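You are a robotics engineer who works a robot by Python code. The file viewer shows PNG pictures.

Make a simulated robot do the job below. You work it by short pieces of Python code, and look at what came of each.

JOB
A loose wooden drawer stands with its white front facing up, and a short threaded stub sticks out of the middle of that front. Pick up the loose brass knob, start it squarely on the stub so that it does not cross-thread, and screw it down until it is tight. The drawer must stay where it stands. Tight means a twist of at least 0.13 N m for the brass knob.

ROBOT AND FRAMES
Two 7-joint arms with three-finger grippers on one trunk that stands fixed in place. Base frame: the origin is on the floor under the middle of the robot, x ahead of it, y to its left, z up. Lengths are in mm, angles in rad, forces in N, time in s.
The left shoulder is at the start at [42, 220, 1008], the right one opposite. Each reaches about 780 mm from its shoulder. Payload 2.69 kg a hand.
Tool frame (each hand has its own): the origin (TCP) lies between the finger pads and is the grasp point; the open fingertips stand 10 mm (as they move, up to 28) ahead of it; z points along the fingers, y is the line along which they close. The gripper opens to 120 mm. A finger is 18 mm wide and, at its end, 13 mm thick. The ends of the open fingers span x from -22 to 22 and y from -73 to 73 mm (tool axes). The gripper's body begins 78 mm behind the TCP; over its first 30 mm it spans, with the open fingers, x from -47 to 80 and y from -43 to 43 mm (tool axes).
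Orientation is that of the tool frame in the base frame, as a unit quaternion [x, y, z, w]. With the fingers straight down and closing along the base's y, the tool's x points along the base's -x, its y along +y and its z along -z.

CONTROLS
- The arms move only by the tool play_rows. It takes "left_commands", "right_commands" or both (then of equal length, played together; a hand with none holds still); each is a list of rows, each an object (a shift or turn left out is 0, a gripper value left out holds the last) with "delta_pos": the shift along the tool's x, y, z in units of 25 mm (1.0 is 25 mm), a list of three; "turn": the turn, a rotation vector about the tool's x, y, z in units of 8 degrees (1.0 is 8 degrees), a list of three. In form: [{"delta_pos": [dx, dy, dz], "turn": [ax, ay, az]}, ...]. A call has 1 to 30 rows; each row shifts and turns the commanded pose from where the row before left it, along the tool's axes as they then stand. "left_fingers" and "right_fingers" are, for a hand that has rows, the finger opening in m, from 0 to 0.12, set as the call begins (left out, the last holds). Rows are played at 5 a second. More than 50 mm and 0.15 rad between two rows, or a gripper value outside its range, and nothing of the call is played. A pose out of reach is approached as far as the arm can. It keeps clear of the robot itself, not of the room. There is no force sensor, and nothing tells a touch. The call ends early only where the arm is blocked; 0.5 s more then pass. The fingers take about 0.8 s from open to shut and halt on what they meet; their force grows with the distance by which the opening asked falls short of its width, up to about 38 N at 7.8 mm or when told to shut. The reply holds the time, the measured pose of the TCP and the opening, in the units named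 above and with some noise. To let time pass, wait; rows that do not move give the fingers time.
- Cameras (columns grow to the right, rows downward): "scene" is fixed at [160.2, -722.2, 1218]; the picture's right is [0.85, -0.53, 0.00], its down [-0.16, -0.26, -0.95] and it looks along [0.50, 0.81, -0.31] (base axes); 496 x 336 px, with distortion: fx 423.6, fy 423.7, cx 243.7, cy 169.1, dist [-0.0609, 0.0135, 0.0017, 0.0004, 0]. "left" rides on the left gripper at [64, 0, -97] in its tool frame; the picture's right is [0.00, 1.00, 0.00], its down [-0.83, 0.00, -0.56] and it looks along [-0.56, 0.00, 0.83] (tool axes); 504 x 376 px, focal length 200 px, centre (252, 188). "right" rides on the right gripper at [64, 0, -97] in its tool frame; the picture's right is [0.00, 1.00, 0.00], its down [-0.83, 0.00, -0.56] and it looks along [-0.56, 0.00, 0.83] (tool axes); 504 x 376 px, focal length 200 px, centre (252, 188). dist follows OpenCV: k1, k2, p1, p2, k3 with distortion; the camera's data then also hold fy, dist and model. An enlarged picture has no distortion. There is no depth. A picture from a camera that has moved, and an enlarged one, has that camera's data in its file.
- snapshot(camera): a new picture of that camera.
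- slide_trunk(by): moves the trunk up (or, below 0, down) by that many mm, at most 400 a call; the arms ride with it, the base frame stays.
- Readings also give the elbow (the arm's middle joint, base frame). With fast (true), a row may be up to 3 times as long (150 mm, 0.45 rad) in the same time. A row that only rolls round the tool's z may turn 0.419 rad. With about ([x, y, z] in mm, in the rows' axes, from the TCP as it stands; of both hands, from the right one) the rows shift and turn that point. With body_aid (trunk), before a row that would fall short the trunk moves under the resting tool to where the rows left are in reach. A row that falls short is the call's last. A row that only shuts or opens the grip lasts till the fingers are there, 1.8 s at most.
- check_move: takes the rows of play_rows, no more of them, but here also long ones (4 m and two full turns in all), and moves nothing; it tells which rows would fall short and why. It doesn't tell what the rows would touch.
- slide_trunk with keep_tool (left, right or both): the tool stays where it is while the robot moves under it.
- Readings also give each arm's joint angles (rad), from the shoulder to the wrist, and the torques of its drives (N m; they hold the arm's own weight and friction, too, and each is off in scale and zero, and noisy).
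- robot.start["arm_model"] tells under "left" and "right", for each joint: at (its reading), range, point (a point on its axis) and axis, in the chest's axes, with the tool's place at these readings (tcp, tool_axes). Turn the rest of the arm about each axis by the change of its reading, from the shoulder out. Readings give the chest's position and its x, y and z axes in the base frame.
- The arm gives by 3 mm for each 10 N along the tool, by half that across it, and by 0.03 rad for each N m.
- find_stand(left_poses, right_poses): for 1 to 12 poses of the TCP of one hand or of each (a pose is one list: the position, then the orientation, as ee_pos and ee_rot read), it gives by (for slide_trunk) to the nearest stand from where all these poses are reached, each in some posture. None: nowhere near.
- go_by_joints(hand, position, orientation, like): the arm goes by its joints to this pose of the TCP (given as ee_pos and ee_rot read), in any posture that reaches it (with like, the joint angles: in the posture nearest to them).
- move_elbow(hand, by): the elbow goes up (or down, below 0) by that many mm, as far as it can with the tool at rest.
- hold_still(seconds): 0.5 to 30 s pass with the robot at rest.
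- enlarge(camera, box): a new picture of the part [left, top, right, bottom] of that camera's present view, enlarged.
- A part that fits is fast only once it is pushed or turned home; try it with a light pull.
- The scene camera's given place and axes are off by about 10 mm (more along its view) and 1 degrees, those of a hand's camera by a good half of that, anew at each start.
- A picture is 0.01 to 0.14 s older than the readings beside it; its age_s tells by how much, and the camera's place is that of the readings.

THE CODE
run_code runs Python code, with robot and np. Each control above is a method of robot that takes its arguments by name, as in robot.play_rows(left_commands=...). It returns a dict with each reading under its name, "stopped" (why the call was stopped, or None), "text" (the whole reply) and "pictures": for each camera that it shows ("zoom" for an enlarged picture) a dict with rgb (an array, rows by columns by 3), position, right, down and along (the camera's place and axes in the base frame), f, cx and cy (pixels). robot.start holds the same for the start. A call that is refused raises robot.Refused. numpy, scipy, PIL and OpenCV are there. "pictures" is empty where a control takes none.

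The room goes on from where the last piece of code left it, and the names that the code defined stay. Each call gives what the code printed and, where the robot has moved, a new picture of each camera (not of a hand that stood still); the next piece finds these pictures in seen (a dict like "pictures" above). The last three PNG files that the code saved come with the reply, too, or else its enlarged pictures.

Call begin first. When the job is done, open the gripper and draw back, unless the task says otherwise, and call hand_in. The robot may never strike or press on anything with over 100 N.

Request:
begin()

```text
The code runs in /workdir/runs/start0.
clock: 0.0
left_ee_pos: [388.2, 119.1, 1094.1]
left_ee_rot: [0.0, 1.0, -0.001, 0.0]
left_opening: 120.0
left_joint angles: [2.96, 0.368, 1.107, 1.347, -0.681, -1.777, 0.846]
left_joint torques: [10.13, -0.06, 4.11, -4.1, 0.06, -0.12, -0.06]
left_elbow: [203.9, 300.4, 1238.8]
right_ee_pos: [329.9, -235.5, 1090.0]
right_ee_rot: [0.0, 1.0, 0.001, 0.0]
right_opening: 120.1
right_joint angles: [2.96, 0.817, 1.297, 1.67, -0.834, -1.967, 0.913]
right_joint torques: [10.92, -4.54, 4.32, -4.12, 0.07, 0.08, 0.05]
right_elbow: [167.5, -412.4, 1187.7]
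trunk travel left (down, up): [-375.0, 63.0]
chest position: [23.3, -0.2, 1015.1]
chest axes: [[0.9268, -0.0002, -0.3755], [0.0002, 1.0, 0.0], [0.3755, -0.0001, 0.9268]]
at 0 s; pictures: scene, right, left
```

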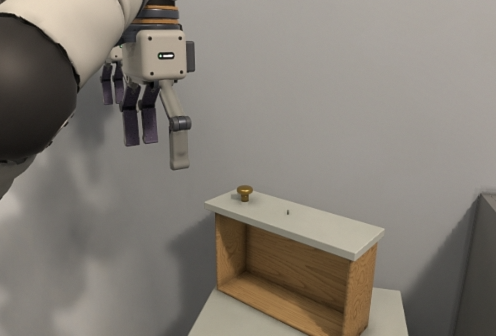

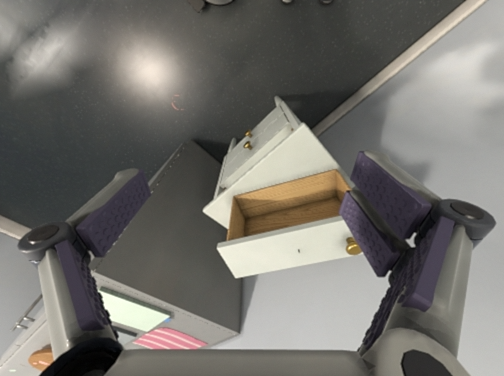

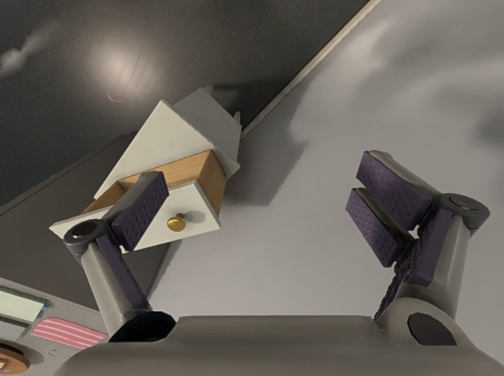

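```python
import numpy as np, cv2
from PIL import Image
print(robot.start.keys())
for k,v in robot.start['pictures'].items():
    print(k,{a:(b if a!='rgb' else b.shape) for a,b in v.items()})
print(robot.start['arm_model'])
r=robot.enlarge(camera='scene',box=[195,170,395,300]); Image.fromarray(r['pictures']['zoom']['rgb']).save('a.png')
print({a:(b if a!='rgb' else b.shape) for a,b in r['pictures']['zoom'].items()})
r=robot.enlarge(camera='scene',box=[225,175,305,230]); Image.fromarray(r['pictures']['zoom']['rgb']).save('b.png')
z_scene=r['pictures']['zoom']
print({a:(b if a!='rgb' else b.shape) for a,b in r['pictures']['zoom'].items()})
r=robot.enlarge(camera='right',box=[205,160,385,295]); Image.fromarray(r['pictures']['zoom']['rgb']).save('c.png')
z_right=r['pictures']['zoom']
print({a:(b if a!='rgb' else b.shape) for a,b in r['pictures']['zoom'].items()})
```

```text
dict_keys(['stopped', 'text', 'clock', 'left_ee_pos', 'left_ee_rot', 'left_opening', 'left_joint angles', 'left_joint torques', 'left_elbow', 'right_ee_pos', 'right_ee_rot', 'right_opening', 'right_joint angles', 'right_joint torques', 'right_elbow', 'trunk travel left (down, up)', 'chest position', 'chest axes', 'pictures', 'arm_model'])
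scene {'position': array([ 160.2, -722.2, 1218. ]), 'right': array([ 0.849 , -0.5283,  0.    ]), 'down': array([-0.1645, -0.2644, -0.9503]), 'along': array([ 0.502 ,  0.8068, -0.3114]), 'f': 423.6, 'cx': 243.7, 'cy': 169.1, 'fy': 423.7, 'dist': array([-0.0609,  0.0135,  0.0017,  0.0004,  0.    ]), 'model': 'radial', 'age_s': 0.036, 'rgb': (336, 496, 3)}
right {'position': array([ 264.9, -237.1, 1186.4]), 'right': array([-0.0032,  1.    , -0.001 ]), 'down': array([0.8312, 0.0032, 0.556 ]), 'along': array([ 0.556 ,  0.0011, -0.8312]), 'f': 200.3, 'cx': 252.0, 'cy': 188.0, 'age_s': 0.03, 'rgb': (376, 504, 3)}
left {'position': array([ 325.6,  119.7, 1190. ]), 'right': array([ 5.3e-03,  1.0e+00, -5.0e-04]), 'down': array([ 0.8307, -0.0041,  0.5568]), 'along': array([ 0.5568, -0.0033, -0.8307]), 'f': 200.3, 'cx': 252.0, 'cy': 188.0, 'age_s': 0.039, 'rgb': (376, 504, 3)}
{'left': {'at': [2.96008, 0.36792, 1.10567, 1.3467, -0.68085, -1.77605, 0.84736], 'range': [[-1.15192, 2.96706], [-0.40143, 2.56563], [-2.56563, 2.56563], [0.03491, 2.51327], [-2.86234, 2.86234], [-2.00713, 2.00713], [-3.00197, 3.00197]], 'point': [[20.0, 154.2, 0.0], [20.0, 220.2, 0.0], [34.7, 251.6, 80.2], [83.2, 301.3, 273.9], [129.8, 253.4, 335.0], [225.6, 119.4, 414.2], [246.3, 119.4, 363.2]], 'axis': [[0.0, -1.0, 0.0], [-0.9836, 0.0, 0.1806], [-0.1685, -0.3597, -0.9177], [0.85, 0.4185, -0.3201], [-0.5241, 0.7332, -0.4332], [-0.694, -0.6625, -0.2817], [-0.3764, 0.0004, 0.9265]], 'slides': [False, False, False, False, False, False, False], 'tcp': [308.6, 119.3, 210.0], 'tool_axes': [[-0.9265, -0.0007, -0.3764], [-0.0005, 1.0, -0.0006], [0.3764, -0.0004, -0.9265]]}, 'right': {'at': [2.96008, 0.81612, 1.29678, 1.6708, -0.83374, -1.96768, 0.91193], 'range': [[-1.15192, 2.96706], [-0.40143, 2.56563], [-2.56563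, 2.56563], [0.03491, 2.51327], [-2.86234, 2.86234], [-2.00713, 2.00713], [-3.00197, 3.00197]], 'point': [[20.0, -154.2, 0.0], [20.0, -220.2, 0.0], [30.8, -283.9, 58.9], [67.2, -413.7, 214.4], [104.3, -369.6, 284.2], [173.5, -236.4, 388.5], [194.1, -236.4, 337.5]], 'axis': [[0.0, -1.0, 0.0], [0.9836, 0.0, -0.1806], [0.1237, -0.7284, 0.6738], [-0.9113, 0.1854, 0.3677], [0.3784, 0.7289, 0.5705], [0.7326, -0.6125, 0.2967], [0.3754, 0.0001, -0.9269]], 'slides': [False, False, False, False, False, False, False], 'tcp': [256.2, -236.4, 184.2], 'tool_axes': [[-0.9269, 0.0004, -0.3754], [0.0004, 1.0, 0.0002], [0.3754, 0.0001, -0.9269]]}}
{'position': array([ 160.2, -722.2, 1218. ]), 'right': array([ 0.849 , -0.5283,  0.    ]), 'down': array([-0.1645, -0.2644, -0.9503]), 'along': array([ 0.502 ,  0.8068, -0.3114]), 'f': 1039.5, 'cx': 120.2, 'cy': 2.0, 'age_s': 0.036, 'rgb': (331, 496, 3)}
{'position': array([ 160.2, -722.2, 1218. ]), 'right': array([ 0.849 , -0.5283,  0.    ]), 'down': array([-0.1645, -0.2644, -0.9503]), 'along': array([ 0.502 ,  0.8068, -0.3114]), 'f': 2542.3, 'cx': 119.8, 'cy': -35.6, 'age_s': 0.036, 'rgb': (331, 496, 3)}
{'position': array([ 264.9, -237.1, 1186.4]), 'right': array([-0.0032,  1.    , -0.001 ]), 'down': array([0.8312, 0.0032, 0.556 ]), 'along': array([ 0.556 ,  0.0011, -0.8312]), 'f': 558.0, 'cx': 132.2, 'cy': 78.0, 'age_s': 0.03, 'rgb': (376, 504, 3)}
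at 0 s; pictures: a.png, b.png, c.png
```

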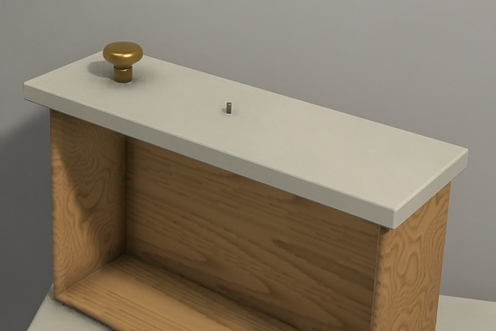

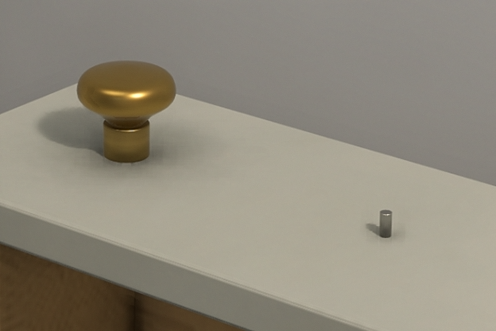

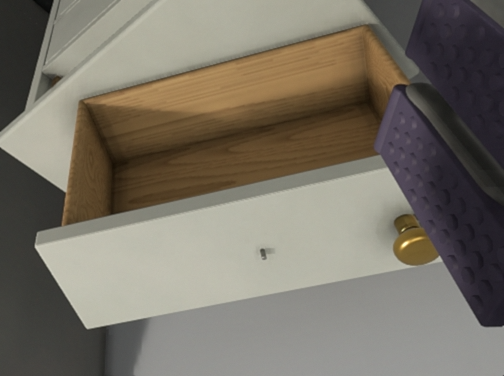

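```python
from scipy.spatial.transform import Rotation as Rot
def ray(c,u,v):
    d=c['right']*(u-c['cx'])/c['f']+c['down']*(v-c['cy'])/c['f']+c['along']
    return np.array(c['position'],float), d/np.linalg.norm(d)
def tri(rays):
    A=np.zeros((3,3));b=np.zeros(3)
    for p,d in rays:
        M=np.eye(3)-np.outer(d,d);A+=M;b+=M@p
    x=np.linalg.solve(A,b)
    return x,[float(np.linalg.norm(np.cross(x-p,d))) for p,d in rays]
def proj(c,X):
    d=np.array(X)-c['position'];z=d@c['along']
    return np.array([c['cx']+c['f']*(d@c['right'])/z,c['cy']+c['f']*(d@c['down'])/z])
print('stub base',tri([ray(z_scene,385.5,235),ray(z_right,263,250)]))
print('stub top',tri([ray(z_scene,385.5,212),ray(z_right,264,258)]))
print('knob base',tri([ray(z_scene,126.5,154),ray(z_right,405,223)]))
print('knob head',tri([ray(z_scene,126.5,90),ray(z_right,416,245)]))
r=robot.enlarge(camera='left',box=[130,170,230,245]); Image.fromarray(r['pictures']['zoom']['rgb']).save('c.png')
z_left=r['pictures']['zoom']
print({a:(b if a!='rgb' else b.shape) for a,b in r['pictures']['zoom'].items()})
```

```text
stub base (array([ 632.89856385, -128.88644419,  882.32087258]), [3.6920559631536847, 3.6920559631539938])
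stub top (array([ 631.6882112 , -129.98053601,  891.15341365]), [3.7443164849863217, 3.7443164849861788])
knob base (array([603.54454488, -19.15319663, 878.75640967]), [4.181973740781195, 4.1819737407813555])
knob head (array([601.28375568, -21.5398594 , 903.4539906 ]), [3.3177948794238388, 3.3177948794237113])
{'position': array([ 325.6,  119.7, 1190. ]), 'right': array([ 5.3e-03,  1.0e+00, -5.0e-04]), 'down': array([ 0.8307, -0.0041,  0.5568]), 'along': array([ 0.5568, -0.0033, -0.8307]), 'f': 1004.3, 'cx': 613.0, 'cy': 90.2, 'age_s': 0.039, 'rgb': (376, 504, 3)}
at 0 s; pictures: c.png
```

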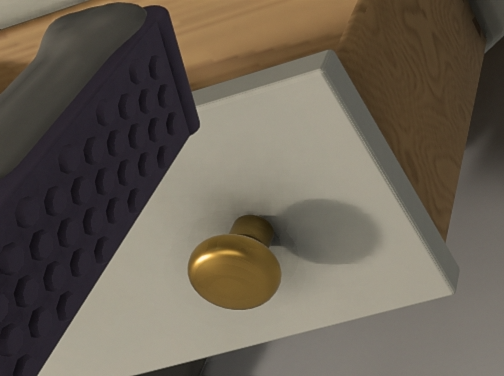

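```python
rs=[robot.hold_still(seconds=0.5) for i in range(12)]
print(rs[0])
for k in ['right_ee_pos','right_ee_rot','right_joint angles','right_joint torques','right_opening','left_ee_pos','left_joint torques']:
    a=np.array([r[k] for r in rs]);print(k,a.mean(0).round(4),a.std(0).round(4))
ss=[robot.snapshot(camera='right') for i in range(4)]
for s in ss:
    c=s['pictures']['right'];print(s.get('right_ee_pos'),c['position'],c['right'],c['along'],s.get('clock'))
```

```text
{'stopped': None, 'text': 'clock: 0.5\nleft_ee_pos: [388.2, 119.1, 1094.1]\nleft_ee_rot: [0.0, 1.0, -0.001, 0.0]\nleft_opening: 120.0\nleft_joint angles: [2.96, 0.368, 1.107, 1.347, -0.681, -1.777, 0.846]\nleft_joint torques: [10.16, -0.12, 4.1, -4.29, 0.06, -0.12, -0.03]\nleft_elbow: [203.9, 300.4, 1238.8]\nright_ee_pos: [329.9, -235.5, 1090.0]\nright_ee_rot: [0.0, 1.0, 0.001, 0.0]\nright_opening: 120.1\nright_joint angles: [2.96, 0.817, 1.297, 1.67, -0.834, -1.967, 0.913]\nright_joint torques: [10.19, -4.47, 4.59, -3.79, 0.08, 0.07, 0.04]\nright_elbow: [167.5, -412.4, 1187.7]\ntrunk travel left (down, up): [-375.0, 63.0]\nchest position: [23.3, -0.2, 1015.1]\nchest axes: [[0.9268, 0.0, -0.3755], [0.0, 1.0, 0.0], [0.3755, 0.0, 0.9268]]', 'clock': 0.5, 'left_ee_pos': [388.2, 119.1, 1094.1], 'left_ee_rot': [0.0, 1.0, -0.001, 0.0], 'left_opening': 120.0, 'left_joint angles': [2.96, 0.368, 1.107, 1.347, -0.681, -1.777, 0.846], 'left_joint torques': [10.16, -0.12, 4.1, -4.29, 0.06, -0.12, -0.03], 'left_elbow': [203.9, 300.4, 1238.8], 'right_ee_pos': [329.9, -235.5, 1090.0], 'right_ee_rot': [0.0, 1.0, 0.001, 0.0], 'right_opening': 120.1, 'right_joint angles': [2.96, 0.817, 1.297, 1.67, -0.834, -1.967, 0.913], 'right_joint torques': [10.19, -4.47, 4.59, -3.79, 0.08, 0.07, 0.04], 'right_elbow': [167.5, -412.4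, 1187.7], 'trunk travel left (down, up)': [-375.0, 63.0], 'chest position': [23.3, -0.2, 1015.1], 'chest axes': [[0.9268, 0.0, -0.3755], [0.0, 1.0, 0.0], [0.3755, 0.0, 0.9268]], 'pictures': {}}
right_ee_pos [ 329.9 -235.5 1090. ] [0. 0. 0.]
right_ee_rot [0.    1.    0.001 0.   ] [0. 0. 0. 0.]
right_joint angles [ 2.96   0.817  1.297  1.67  -0.834 -1.967  0.913] [0. 0. 0. 0. 0. 0. 0.]
right_joint torques [10.5883 -4.3142  4.3258 -4.0883  0.0758  0.07    0.045 ] [0.2486 0.188  0.1588 0.2134 0.0278 0.02   0.0198]
right_opening 120.1 0.0
left_ee_pos [ 388.2  119.1 1094.1] [0. 0. 0.]
left_joint torques [10.0783 -0.3025  4.1267 -4.0808  0.0475 -0.1325 -0.0583] [0.1327 0.1322 0.0794 0.1257 0.0196 0.0109 0.0162]
None [ 264.9 -237.  1186.4] [-0.0034  1.     -0.001 ] [ 0.556   0.0012 -0.8312] None
None [ 264.9 -237.  1186.4] [-0.0034  1.     -0.001 ] [ 0.556   0.0012 -0.8312] None
None [ 264.9 -237.  1186.4] [-0.0034  1.     -0.001 ] [ 0.556   0.0012 -0.8312] None
None [ 264.9 -237.  1186.4] [-0.0034  1.     -0.001 ] [ 0.556   0.0012 -0.8312] None
at 6 s; pictures: scene
```

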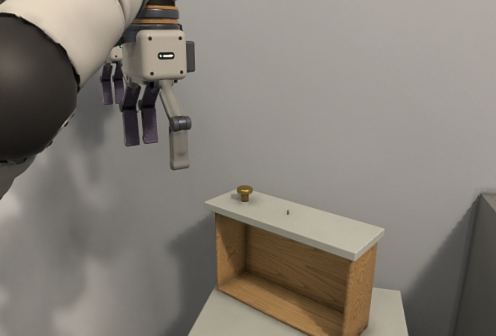

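```python
import time
def Rz(a): return Rot.from_rotvec([0,0,a]).as_matrix()
R0=np.diag([-1.,1,-1])
def Rd(roll): return R0@Rz(roll)
last=rs[-1]
def pose(r,h): return np.array(r[h+'_ee_pos'],float),Rot.from_quat(r[h+'_ee_rot']).as_matrix()
cmd={h:pose(last,h) for h in('left','right')}
def mkrows(p0,Ra,p1,Rb,step=25,astep=0.12,nmin=1):
    rv=Rot.from_matrix(Ra.T@Rb).as_rotvec()
    n=int(max(nmin,np.ceil(np.linalg.norm(p1-p0)/step),np.ceil(np.linalg.norm(rv)/astep)))
    rows=[];R=Ra.copy()
    for i in range(n):
        rows.append({'delta_pos':list(map(float,R.T@(p1-p0)/n/25)),'turn':list(map(float,rv/n/np.radians(8)))})
        R=R@Rot.from_rotvec(rv/n).as_matrix()
    return rows
def show(r,h):
    p,R=pose(r,h)
    print(h,'t',r['clock'],'pos',p,'z',R[:,2].round(3),'roll',round(float(np.degrees(np.arctan2((R0.T@R)[1,0],(R0.T@R)[0,0]))),1),'open',r[h+'_opening'],'q',r[h+'_joint angles'],'tq',r[h+'_joint torques'],'stopped',r['stopped'])
def go(h,p1,Rb=None,step=25,astep=0.12,fingers=None,nmin=1,quiet=False):
    global last
    p0,Ra=cmd[h]; p1=np.array(p1,float)
    if Rb is None: Rb=Ra
    rows=mkrows(p0,Ra,p1,Rb,step,astep,nmin)
    for i in range(0,len(rows),30):
        kw={h+'_commands':rows[i:i+30]}
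        if fingers is not None: kw[h+'_fingers']=fingers
        last=robot.play_rows(**kw)
        if last['stopped']:
            print('STOP',last['text']); cmd[h]=pose(last,h); return last
    cmd[h]=(p1,Rb)
    if not quiet: show(last,h)
    return last
def q(R): return list(map(float,Rot.from_matrix(R).as_quat()))
for tgt in ([602,-20,1000],[632,-129,905],[602,-20,905]):
    rows=mkrows(*cmd['right'],np.array(tgt,float),Rd(0),step=40)
    print(tgt,robot.check_move(right_commands=rows)['text'])
print(robot.find_stand(right_poses=[[632,-129,905]+q(Rd(a)) for a in (-2,-1,0,1,2)]+[[602,-20,905]+q(Rd(0)),[602,-20,1000]+q(Rd(0))])['text'])
```

```text
[602, -20, 1000] right hand would fall short: row 7, 8, 9 (row 7: the arm is stretched; short by 9.0 mm and 0.0 rad; no clear posture reaches the last pose from here; with body_aid the robot looks for a place from which the rows are in reach)
[632, -129, 905] right hand would fall short: row 9, 10 (row 9: the arm is stretched; short by 27.0 mm and 0.0 rad; no clear posture reaches the last pose from here; it does with the tool turned by [0.367, -0.367, 0.0] rad about the base axes; with body_aid the robot looks for a place from which the rows are in reach)
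[602, -20, 905] right hand would fall short: row 9, 10 (row 9: the arm is stretched; short by 22.0 mm and 0.0 rad; no clear posture reaches the last pose from here; it does with the tool turned by [0.367, -0.367, 0.0] rad about the base axes; with body_aid the robot looks for a place from which the rows are in reach)
by: None
at 6 s; pictures: scene
```

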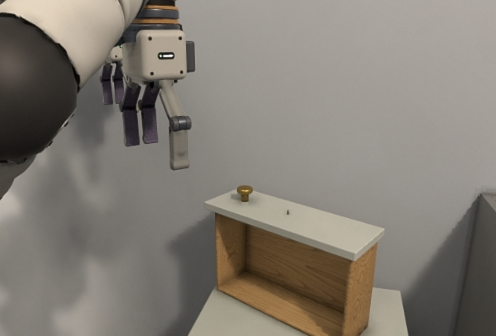

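```python
for h in('right','left'):
  for P in ([632,-129,905],[632,-129,930],[602,-20,905],[602,-20,930],[602,-20,960],[602,-20,1000],[580,-20,905],[560,-20,905]):
    print(h,P,robot.find_stand(**{h+'_poses':[P+q(Rd(0))]})['text'].replace('\n',' | '))
```

```text
right [632, -129, 905] by: None
right [632, -129, 930] by: None
right [602, -20, 905] by: None
right [602, -20, 930] by: None
right [602, -20, 960] by: None
right [602, -20, 1000] by: None
right [580, -20, 905] by: None
right [560, -20, 905] by: None
left [632, -129, 905] by: None
left [632, -129, 930] by: None
left [602, -20, 905] by: None
left [602, -20, 930] by: None
left [602, -20, 960] by: None
left [602, -20, 1000] by: None
left [580, -20, 905] by: None
left [560, -20, 905] by: None
at 6 s; pictures: scene
```

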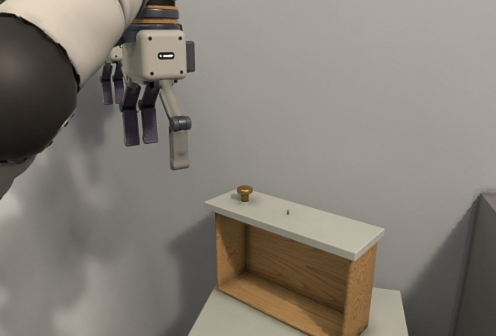

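```python
for x in (500,520,540,560,580,600):
    print(x,robot.find_stand(right_poses=[[x,-129,905]+q(Rd(0))])['text'].replace('\n',' | '))
def Rt(tilt,az,roll=0):
    # tool z tilted from straight down toward azimuth az
    return Rz(az)@Rot.from_rotvec([0,-tilt,0]).as_matrix()@R0@Rz(roll)
print(Rt(0.3,0).round(2))
for t in (5,10,12,15,20,30):
    print(t,robot.find_stand(right_poses=[[632,-129,905]+q(Rt(np.radians(t),0.15))])['text'].replace('\n',' | '))
for by in (50,-50,-60):
    r=robot.slide_trunk(by=by); print(by,r['chest position'],r['chest axes'],r['trunk travel left (down, up)'],r['right_ee_pos'],r['left_ee_pos'],r['stopped'])
last=r
```

```text
500 by: 0.0
520 by: 0.0
540 by: 0.0
560 by: None
580 by: None
600 by: None
[[-0.96  0.    0.3 ]
 [ 0.    1.    0.  ]
 [-0.3   0.   -0.96]]
5 by: None
10 by: None
12 by: None
15 by: None
20 by: 0.0
30 by: 0.0
50 [-6.8, -0.1, 1068.5] [[0.9822, 0.0, -0.1876], [0.0, 1.0, 0.0001], [0.1876, -0.0001, 0.9822]] [-425.0, 13.0] [331.4, -234.7, 1138.9] [391.0, 120.3, 1142.9] None
-50 [23.0, 0.1, 1015.4] [[0.9267, -0.0001, -0.3759], [0.0, 1.0, -0.0001], [0.3759, 0.0001, 0.9267]] [-375.0, 63.0] [330.3, -235.8, 1090.8] [388.5, 119.7, 1095.6] None
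-60 [42.0, -0.6, 953.9] [[0.8725, 0.0, -0.4886], [0.0, 1.0, 0.0], [0.4886, 0.0, 0.8725]] [-315.0, 123.0] [343.9, -236.0, 1007.2] [387.8, 119.6, 1034.2] None
at 10 s; pictures: scene, right, left
```

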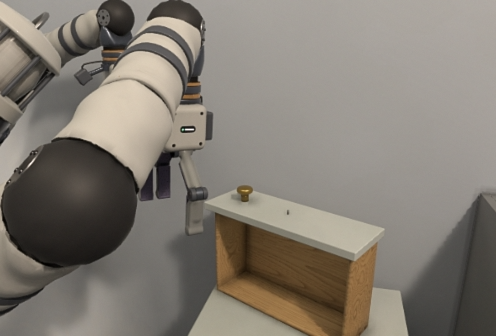

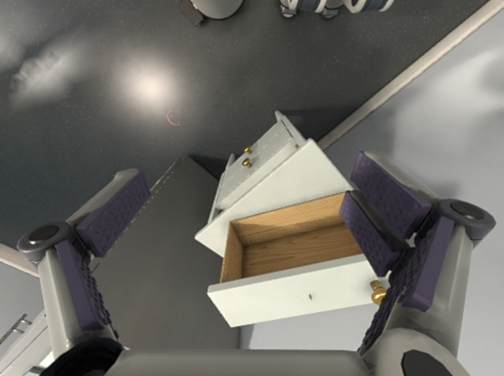

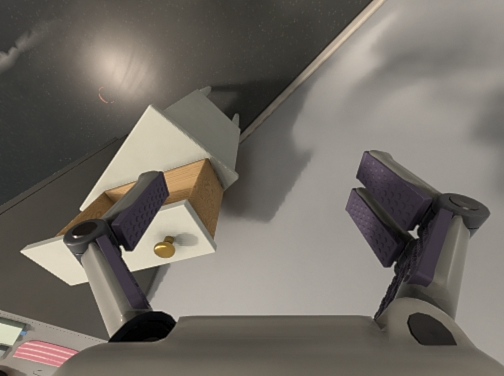

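```python
def onz(c,u,v,z):
    p,d=ray(c,u,v); return p+d*(z-p[2])/d[2]
ca=dict(z_scene); ca.update(f=1039.5,cx=120.2,cy=2.0)
C=[onz(ca,u,v,881) for u,v in[(23,83),(107,51),(467,150),(395,210)]]
print(np.round(C,1),[np.linalg.norm(C[i]-C[i-1]).round(1) for i in range(4)],np.mean(C,0))
last=robot.slide_trunk(by=45); print(last['text'])
cmd={h:pose(last,h) for h in('left','right')}
for h in('left','right'):
    c=robot.snapshot(camera=h)['pictures'][h]; p,R=pose(last,h)
    print(h,R.T@(c['position']-p),R.T@c['right'],R.T@c['along'])
for t in (25,30,35,40,50):
    print(t,[ (a,robot.find_stand(right_poses=[[632,-129,920]+q(Rt(np.radians(t),0.15+np.radians(a)))])['text']) for a in (-65,-55,-45,45,55,65)])
```

```text
[[ 518.5    8.4  881. ]
 [ 617.6   35.7  881. ]
 [ 734.9 -274.9  881. ]
 [ 626.2 -309.5  881. ]] [np.float64(335.6), np.float64(102.8), np.float64(332.0), np.float64(114.1)] [ 624.30548907 -135.0862068   881.        ]
clock: 11.2
left_ee_pos: [387.8, 118.4, 1079.9]
left_ee_rot: [0.0, 1.0, 0.001, 0.0]
left_opening: 120.0
left_joint angles: [2.953, 0.396, 1.218, 1.356, -0.74, -1.829, 0.911]
left_joint torques: [10.33, -0.05, 4.71, -3.72, -0.05, -0.13, -0.04]
left_elbow: [215.9, 308.2, 1209.3]
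right_ee_pos: [344.8, -236.5, 1051.2]
right_ee_rot: [0.0, 0.999, 0.001, -0.037]
right_opening: 120.1
right_joint angles: [2.953, 0.803, 1.255, 1.653, -0.826, -1.955, 0.883]
right_joint torques: [11.75, -4.88, 4.9, -3.99, 0.11, -0.02, 0.09]
right_elbow: [182.6, -408.2, 1166.1]
trunk travel left (down, up): [-360.0, 78.0]
chest position: [29.0, -0.5, 997.2]
chest axes: [[0.9098, 0.0, -0.415], [0.0, 1.0, -0.0001], [0.415, 0.0001, 0.9098]]
left [ 63.8          1.19039781 -95.1978096 ] [-2.1000000e-03  1.0000022e+00 -9.9997800e-05] [-0.5551     -0.0010636   0.83179954]
right [ 65.87009999   0.59919189 -97.19269981] [ 0.00601335  1.00000577 -0.00166046] [-0.55705849  0.00469842  0.83047931]
25 [(-65, 'by: None'), (-55, 'by: None'), (-45, 'by: None'), (45, 'by: None'), (55, 'by: None'), (65, 'by: None')]
30 [(-65, 'by: None'), (-55, 'by: None'), (-45, 'by: 0.0'), (45, 'by: 0.0'), (55, 'by: None'), (65, 'by: None')]
35 [(-65, 'by: None'), (-55, 'by: None'), (-45, 'by: 0.0'), (45, 'by: 0.0'), (55, 'by: None'), (65, 'by: None')]
40 [(-65, 'by: None'), (-55, 'by: 0.0'), (-45, 'by: 0.0'), (45, 'by: 0.0'), (55, 'by: 0.0'), (65, 'by: None')]
50 [(-65, 'by: None'), (-55, 'by: 0.0'), (-45, 'by: 0.0'), (45, 'by: 0.0'), (55, 'by: 0.0'), (65, 'by: None')]
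at 11 s; pictures: scene, right, left
```

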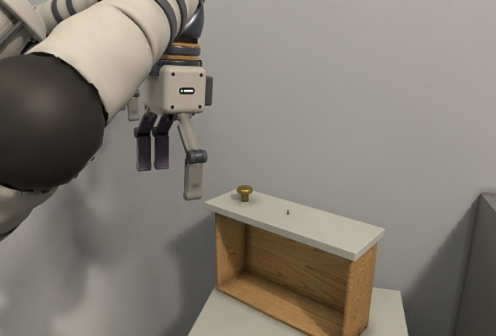

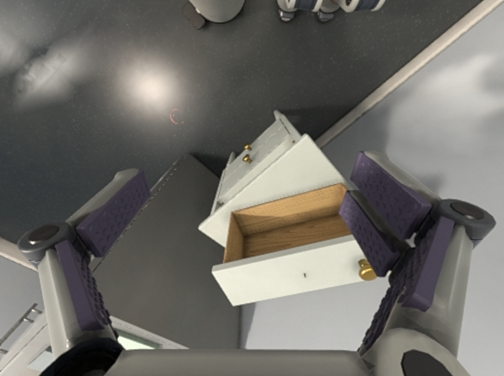

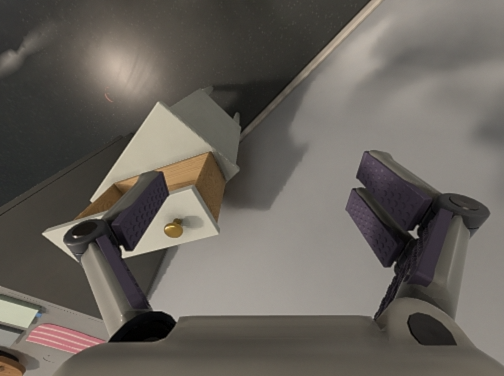

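```python
D=np.radians
def chk(h,p1,Rb):
    rows=mkrows(*cmd[h],np.array(p1,float),Rb,step=40,astep=0.14)
    return robot.check_move(**{h+'_commands':rows})['text']
print(chk('right',[560,-130,980],Rt(D(35),0.15)))
go('right',[560,-130,980],Rt(D(35),0.15))
def zoom(cam,X=None,uv=None,w=84,base=None):
    c=base if base is not None else robot.snapshot(camera=cam)['pictures'][cam]
    if uv is None: uv=proj(c,X)
    H,W=c['rgb'].shape[:2]; hh=w*H/W
    l=int(round(np.clip(uv[0]-w/2,0,W-w)));t=int(round(np.clip(uv[1]-hh/2,0,H-hh-1)))
    return robot.enlarge(camera=cam,box=[l,t,l+int(w),t+int(round(hh))])['pictures']['zoom']
def save(c,n,s=1):
    im=c['rgb'] if isinstance(c,dict) else c
    if s!=1: im=cv2.resize(im,None,fx=s,fy=s,interpolation=cv2.INTER_CUBIC)
    Image.fromarray(im).save(n)
```

```text
every row is in reach
right t 13.9 pos [ 560.  -130.4  982.3] z [ 0.568  0.081 -0.819] roll -8.8 open 120.1 q [2.59, 0.576, 1.316, 1.607, -1.546, -1.241, 0.897] tq [16.92, 0.64, 5.92, -3.58, -0.69, 0.61, 0.09] stopped None
at 14 s; pictures: scene, right
```

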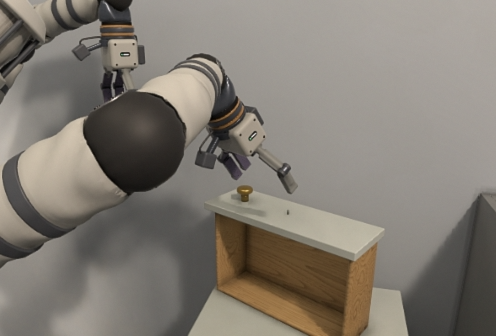

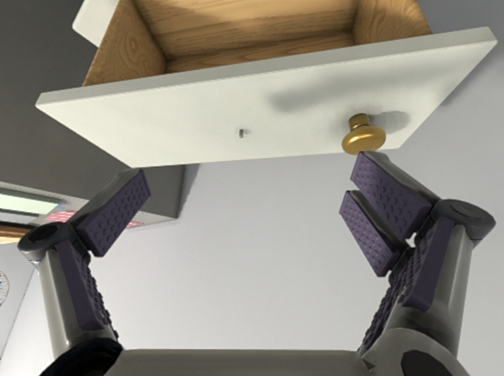

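```python
c=robot.snapshot(camera='right')['pictures']['right']
z1=zoom('right',uv=(241,132),base=c); z2=zoom('right',uv=(363,133),base=c)
save(z1,'a.png');save(z2,'b.png')
z3=zoom('scene',uv=(238,150),w=140);save(z3,'c.png',2)
for z in(z1,z2): print({a:(b if a!='rgb' else b.shape) for a,b in z.items()})
p,R=pose(last,'right');print(R.T@(c['position']-p),R.T@c['right'],R.T@c['along'])
```

```text
{'position': array([ 452.5, -145.8, 1025.6]), 'right': array([-0.1533,  0.9881, -0.0054]), 'down': array([0.3577, 0.0607, 0.9319]), 'along': array([ 0.9211,  0.1409, -0.3628]), 'f': 1195.6, 'cx': 317.7, 'cy': 519.2, 'age_s': 0.039, 'rgb': (376, 504, 3)}
{'position': array([ 452.5, -145.8, 1025.6]), 'right': array([-0.1533,  0.9881, -0.0054]), 'down': array([0.3577, 0.0607, 0.9319]), 'along': array([ 0.9211,  0.1409, -0.3628]), 'f': 1195.6, 'cx': -410.5, 'cy': 513.3, 'age_s': 0.039, 'rgb': (376, 504, 3)}
[ 64.12724301   0.5602786  -97.7531728 ] [ 0.00375397  0.99992606 -0.00233467] [-0.55529261  0.0040041   0.8315864 ]
at 14 s; pictures: a.png, b.png, c.png
```

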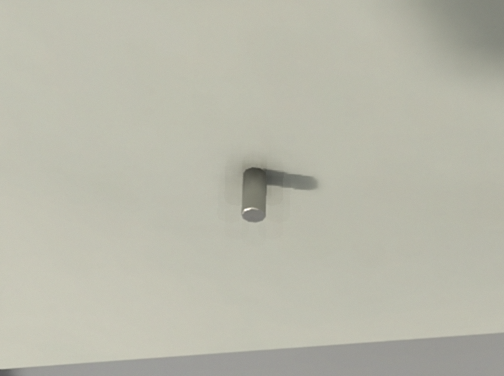

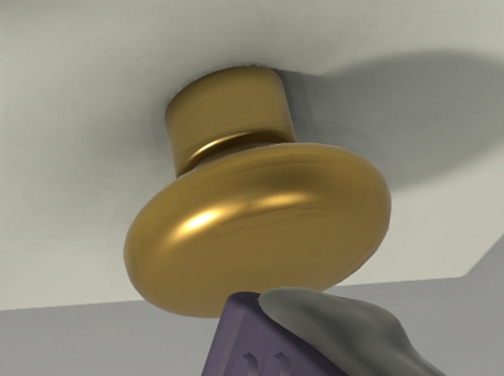

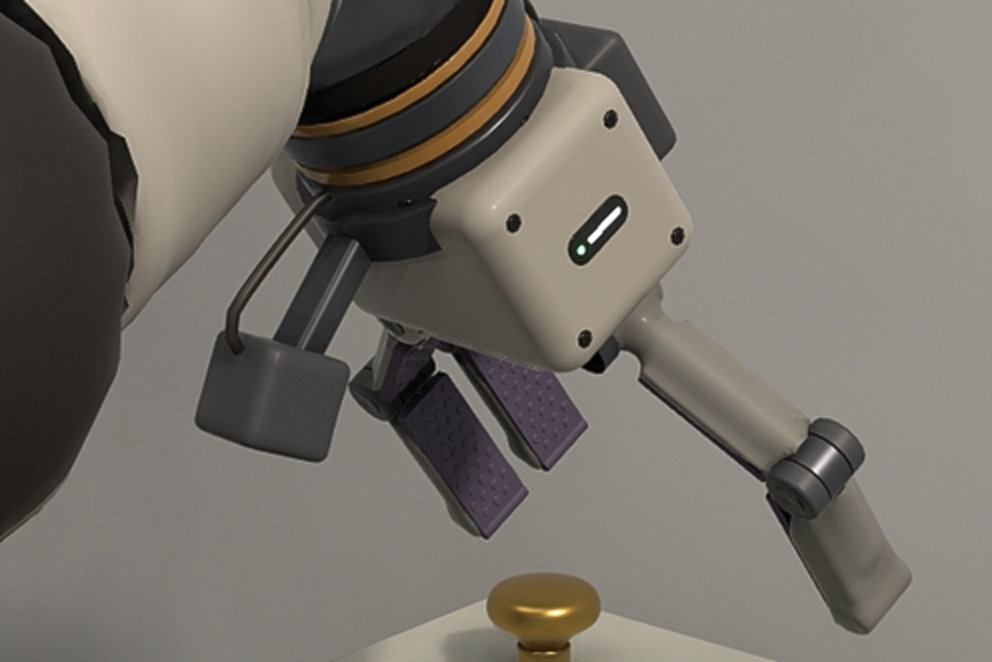

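```python
print(chk('left',[545,110,975],Rt(D(40),D(-71))))
go('left',[545,110,975],Rt(D(40),D(-71)))
```

```text
every row is in reach
STOP clock: 17.0
left_ee_pos: [538.6, 108.9, 979.3]
left_ee_rot: [0.529, 0.782, -0.192, 0.267]
left_opening: 120.0
left_joint angles: [2.358, 0.684, 1.539, 1.351, -0.997, -1.243, -0.51]
left_joint torques: [13.01, -0.84, 6.99, -2.93, 0.52, 0.62, -0.14]
left_elbow: [273.6, 382.7, 1077.0]
right_ee_pos: [558.5, -130.0, 981.0]
right_ee_rot: [-0.072, 0.95, 0.021, 0.302]
right_opening: 120.1
right_joint angles: [2.587, 0.579, 1.314, 1.613, -1.55, -1.234, 0.901]
right_joint torques: [16.47, -0.54, 6.28, -3.63, -0.57, 0.61, 0.07]
right_elbow: [265.7, -355.5, 1131.3]
left joints allow a turn about the tool's z of: [2.618, -4.189]
trunk travel left (down, up): [-361.0, 76.0]
chest position: [27.9, 0.0, 1000.5]
chest axes: [[0.9124, 0.0001, -0.4092], [0.0, 1.0, 0.0003], [0.4092, -0.0003, 0.9124]]
stopped in row 12 (left hand): the arm was blocked; the commanded pose is now the measured one
at 17 s; pictures: scene, left
```

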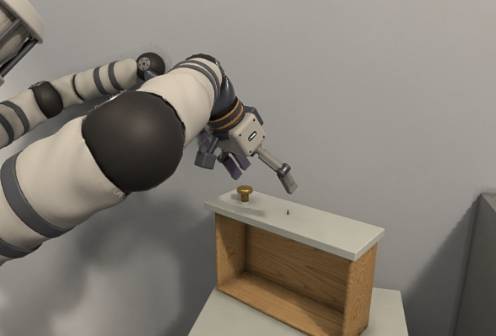

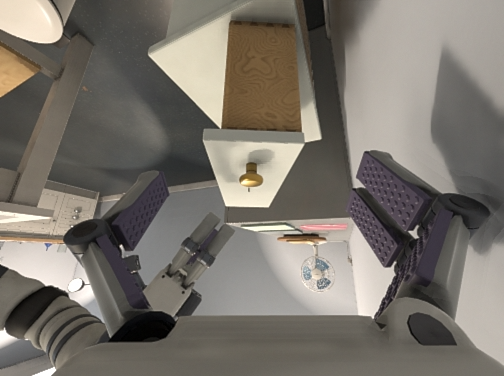

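```python
cl=robot.start['pictures']['left'];cr=robot.start['pictures']['right']
W=np.array([onz(cl,243,135,0),onz(cl,376,0,0),onz(cr,314,131,0),onz(cr,476,0,0)]);print(W.round(0))
m=W[:,:2].mean(0);u,s,vt=np.linalg.svd(W[:,:2]-m);wn=vt[1]*np.sign(vt[1][0]);wd=wn@m;print(wn,wd,W[:,:2]@wn-wd)
p,R=cmd['left'];print('wrist gap',wd-wn@(p-220*R[:,2])[:2],'elbow gap',wd-wn@np.array(last['left_elbow'])[:2])
go('left',p+np.array([-45,-15,0]),R,step=12)
print(last['left_elbow'],last['right_elbow'])
```

```text
[[735.  62.   0.]
 [133. 664.   0.]
 [647. 134.   0.]
 [ 65. 741.   0.]]
[0.71396553 0.70018085] 562.412105198206 [ 6.24707557 -2.56827517 -6.77927816  3.10047777]
wrist gap 45.507640045269454 elbow gap 99.1119255050449
left t 18.2 pos [492.6  94.9 979.6] z [ 0.213 -0.583 -0.784] roll 67.4 open 120.0 q [2.416, 0.773, 1.511, 1.611, -1.019, -1.164, -0.344] tq [11.98, -1.21, 7.54, -1.8, 0.38, 0.73, -0.15] stopped None
[255.0, 404.5, 1083.0] [265.7, -355.5, 1131.3]
at 18 s; pictures: scene, left
```

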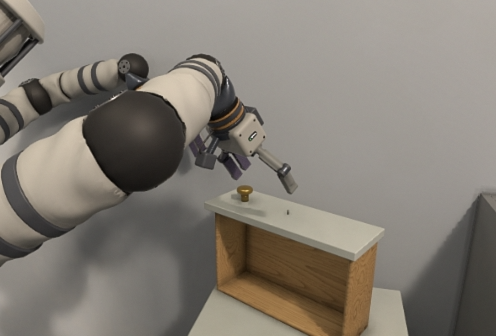

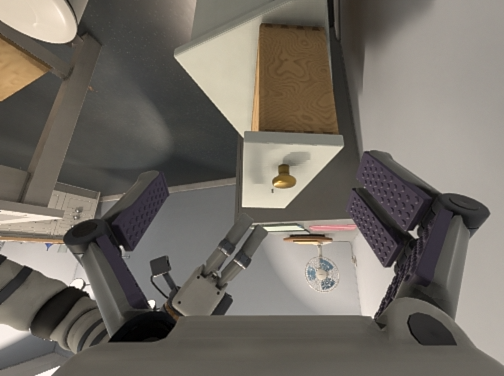

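```python
def gap(p,R): return wd-wn@(np.array(p)-220*R[:,2])[:2]
KN=np.array([603,-20,898.]); ST=np.array([632,-129,886.])
views=[]
def grab(h):
    c=robot.snapshot(camera=h)['pictures'][h]
    v=dict(h=h,full=c,knob=zoom(h,KN,base=c),stub=zoom(h,ST,base=c))
    if h!='scene': v['pose']=pose(last,h); v['cmd']=cmd[h]; v['q']=last[h+'_joint angles']; v['chest']=(last['chest position'],last['chest axes'])
    views.append(v);return v
def safe_go(h,p,R,**k):
    g=gap(p,R); assert g>80,g
    t=chk(h,p,R); assert 'every row' in t,t
    r=go(h,p,R,**k); assert not r['stopped']
    return r
grab('scene');grab('left');grab('right')
for p,t,a,ro in [([560,-70,975],35,9,0),([520,-70,965],48,15,0),([570,-120,975],35,45,0),([545,-90,1000],35,9,30),([545,-90,1000],35,9,-30),([550,-90,1000],20,9,0),([585,-90,965],38,9,0),([570,-110,975],35,-15,0),([520,-170,975],40,25,0)]:
    safe_go('right',p,Rt(D(t),D(a),D(ro)),quiet=True); last=robot.hold_still(seconds=0.5); grab('right')
def montage(ims,n,cols=4,s=0.6):
    ims=[cv2.resize(i,(int(504*s),int(376*s)),interpolation=cv2.INTER_AREA) for i in ims]
    while len(ims)%cols: ims.append(ims[0]*0)
    Image.fromarray(np.vstack([np.hstack(ims[i:i+cols]) for i in range(0,len(ims),cols)])).save(n)
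montage([v['knob']['rgb'] for v in views],'a.png');montage([v['stub']['rgb'] for v in views],'b.png')
for v in views[1:]:
    p,R=v['pose'];c=v['full'];pc,Rc=v['cmd'];print((R.T@(c['position']-p)).round(1),(R.T@c['right']).round(4),(Rc.T@(c['position']-pc)).round(1),(Rc.T@c['right']).round(4),(p-pc).round(1))
```

```text
[ 64.    0.7 -95.2] [-3.3e-03  1.0e+00 -7.0e-04] [ 64.8   0.  -96.3] [3.e-04 1.e+00 1.e-03] [-1.   1.   0.3]
[ 63.7  -0.7 -98. ] [ 0.0053  1.     -0.0014] [ 63.9   0.8 -98.9] [0.0054 1.     0.002 ] [-0.8  1.1  0.9]
[ 62.2  -0.3 -96.1] [4.800e-03 9.999e-01 4.000e-04] [ 62.    1.2 -96.3] [0.0081 0.9999 0.0028] [-0.1  1.5  0.5]
[ 63.9  -0.5 -97.8] [0.0064 1.     0.001 ] [ 62.6   0.  -97.7] [ 0.0064  1.     -0.003 ] [0.7 1.1 1.1]
[ 63.4   1.5 -97.3] [0.0064 1.     0.    ] [ 61.8   1.8 -97.9] [0.0025 1.     0.0046] [0.8 0.3 1.1]
[ 64.4  -1.1 -97.2] [ 0.0056  1.     -0.0021] [ 64.5  -0.1 -97.5] [ 0.0031  1.     -0.0032] [0.2 0.7 0.8]
[ 64.   -0.2 -97.4] [ 0.0081  1.     -0.0012] [ 63.6  -0.  -98. ] [0.0039 1.     0.0015] [0.2 0.  1. ]
[ 65.9  -1.  -97.2] [ 0.0053  0.9999 -0.0013] [ 65.1   1.1 -98.5] [0.0014 1.     0.0031] [0.4 1.5 2. ]
[ 64.4  -2.  -96.8] [ 0.0045  1.     -0.0048] [ 64.7  -0.7 -98.9] [0.0041 1.     0.001 ] [-1.5  0.5  1.8]
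[ 63.6   0.2 -99. ] [ 0.0042  1.     -0.0012] [ 62.7   0.4 -98.9] [ 5.2e-03  1.0e+00 -7.0e-04] [1.1 0.  1.1]
[ 63.8  -0.8 -96.6] [0.0042 0.9999 0.0025] [ 64.5   0.8 -97.5] [0.007  0.9999 0.0051] [-1.5  1.   0.9]
at 36 s; pictures: scene, right, a.png, b.png
```

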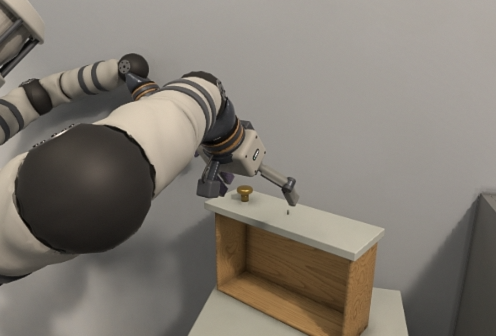

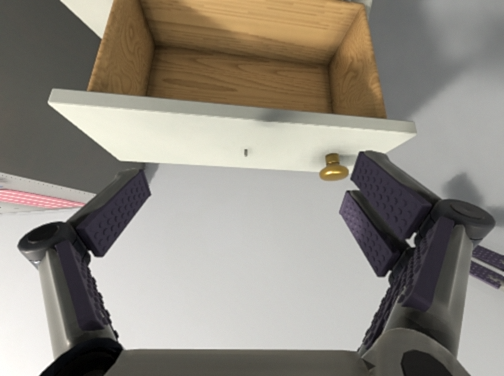

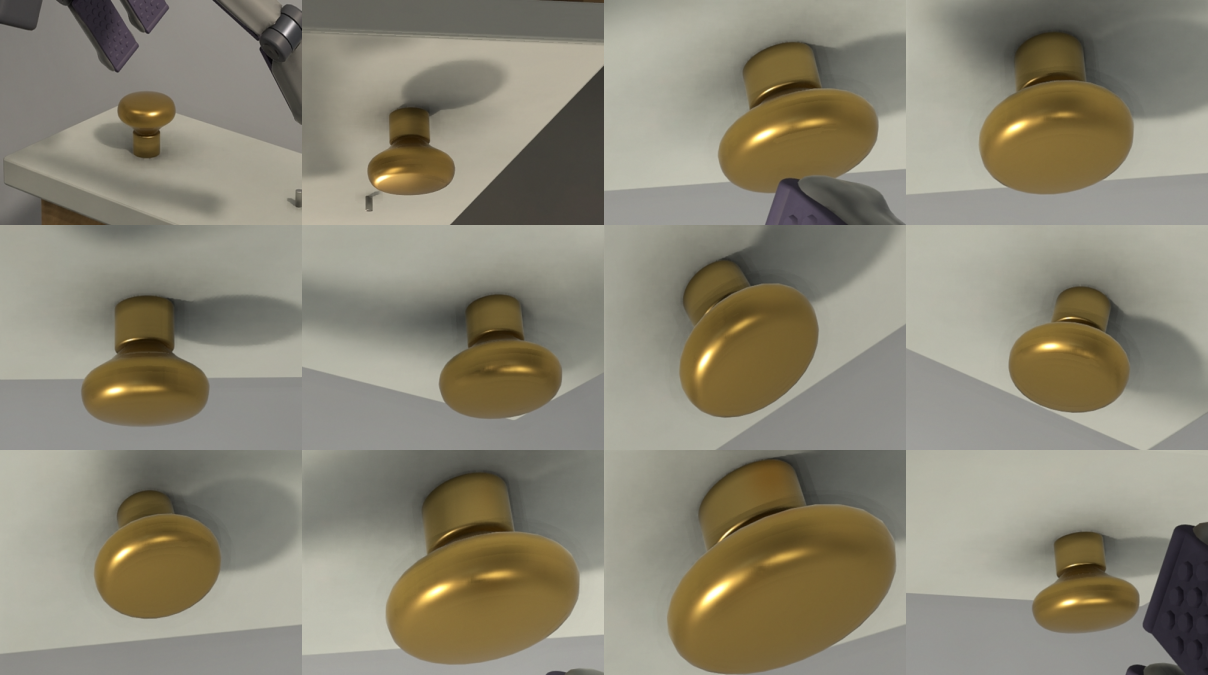

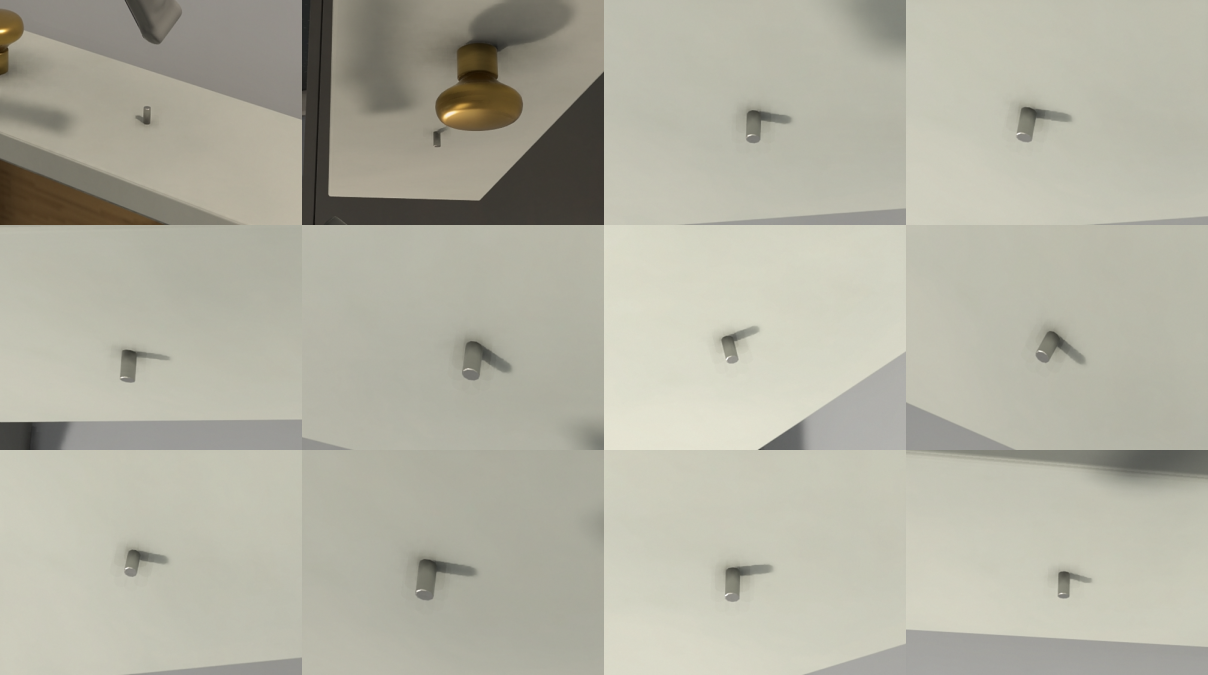

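```python
from scipy.optimize import least_squares
from scipy import ndimage as ndi
def subcontour(f,mask_level,seed=None,amin=50):
    # subpixel points on the outline of the blob f>level
    m=(f>mask_level); m=ndi.binary_fill_holes(ndi.binary_closing(m,iterations=2))
    lab,n=ndi.label(m)
    if seed is None: k=1+np.argmax(ndi.sum(m,lab,range(1,n+1)))
    else:
        best=None
        for i in range(1,n+1):
            yy,xx=np.nonzero(lab==i)
            if len(xx)<amin: continue
            d=np.min(np.hypot(xx-seed[0],yy-seed[1]))
            if best is None or d<best[0]: best=(d,i)
        k=best[1]
    mm=(lab==k).astype(np.uint8)
    big=cv2.resize(cv2.GaussianBlur(mm.astype(np.float32),(0,0),0.8),None,fx=4,fy=4,interpolation=cv2.INTER_LINEAR)>0.5
    cs,_=cv2.findContours(big.astype(np.uint8),cv2.RETR_EXTERNAL,cv2.CHAIN_APPROX_NONE)
    c=max(cs,key=len)[:,0,:].astype(float)
    c=(c+0.5)/4   # pixel-corner coordinates
    H,W=f.shape; c=c[(c[:,0]>2)&(c[:,0]<W-2)&(c[:,1]>2)&(c[:,1]<H-2)]
    return c
def brass(c):
    im=cv2.GaussianBlur(c['rgb'].astype(np.float32),(0,0),0.7)
    return (im[...,0]-im[...,2])/(im[...,0]+im[...,2]+20)
def knobpts(c,seed=None,n=120):
    p=subcontour(brass(c),0.24,seed); return p[np.linspace(0,len(p)-1,n).astype(int)]
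def stubpts(c,seed,n=60):
    g=cv2.GaussianBlur(c['rgb'].astype(np.float32).mean(2),(0,0),0.6)
    bg=cv2.medianBlur(g.astype(np.uint8),71).astype(np.float32)
    p=subcontour(1-g/(bg+1),0.14,seed,amin=60); return p[np.linspace(0,len(p)-1,n).astype(int)]
def rays(c,pts,corr=None):
    Rc=np.array([c['right'],c['down'],c['along']]).T; U,_,Vt=np.linalg.svd(Rc);Rc=U@Vt; p=np.array(c['position'],float)
    if corr is not None:
        p=p+Rc@corr[:3]; Rc=Rc@Rot.from_rotvec(corr[3:6]).as_matrix()
    d=np.c_[(pts[:,0]-c['cx'])/c['f'],(pts[:,1]-c['cy'])/c['f'],np.ones(len(pts))]@Rc.T
    return p,d/np.linalg.norm(d,axis=1)[:,None]
def sd_cyl(r,z,R,h):
    a=r-R;b=np.abs(z-h/2)-h/2
    return np.minimum(np.maximum(a,b),0)+np.hypot(np.maximum(a,0),np.maximum(b,0))
def sd_head(r,z,sh):
    Rh,hc,bt,bb,r0=sh[:5]
    x=np.maximum(r-r0,0);y=z-hc;a=Rh-r0;b=np.where(y>0,bt,bb)
    k0=np.hypot(x/a,y/b);k1=np.hypot(x/a**2,y/b**2)+1e-9
    return k0*(k0-1)/k1
def raymin(p,d,base,ax,fn,hmid,L):
    t0=d@(base+ax*hmid-p); ts=np.linspace(-L,L,41)
    def ev(T):
        X=p+d[:,None,:]*T[...,None]-base; z=X@ax; r=np.sqrt(np.maximum((X**2).sum(-1)-z**2,0)); return fn(r,z)
    T=t0[:,None]+ts; s=ev(T); i=s.argmin(1); tb=T[np.arange(len(T)),i]
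    T=tb[:,None]+np.linspace(-L/20,L/20,21); return ev(T).min(1)
UP=np.array([0,0,1.])
def knob_res(p,d,base,ax,sh):
    a=raymin(p,d,base,ax,lambda r,z:sd_head(r,z,sh),sh[1],22)
    b=raymin(p,d,base,ax,lambda r,z:sd_cyl(r,z,sh[5],sh[6]),sh[6]/2,14)
    return np.minimum(a,b)
def stub_res(p,d,base,ss,ax=UP): return raymin(p,d,base,ax,lambda r,z:sd_cyl(r,z,ss[0],ss[1]),ss[1]/2,8)
seeds=[(245,192),(225,232),(250,210),(202,205),(213,235),(283,225),(210,205),(235,203),(220,187),(205,215),(215,225),(263,225)]
ims=[];ims2=[]
for v,s in zip(views,seeds):
    v['kp']=knobpts(v['knob'],seed=(250,200) if v['h']=='scene' else None); v['sp']=stubpts(v['stub'],s)
    for key,pk,L in(('knob','kp',ims),('stub','sp',ims2)):
        im=v[key]['rgb'].copy()
        for x,y in v[pk]: cv2.circle(im,(int(x),int(y)),1,(255,0,0),-1)
        L.append(im)
montage(ims,'a.png');montage(ims2,'b.png')
```

```text
at 36 s; pictures: a.png, b.png
```

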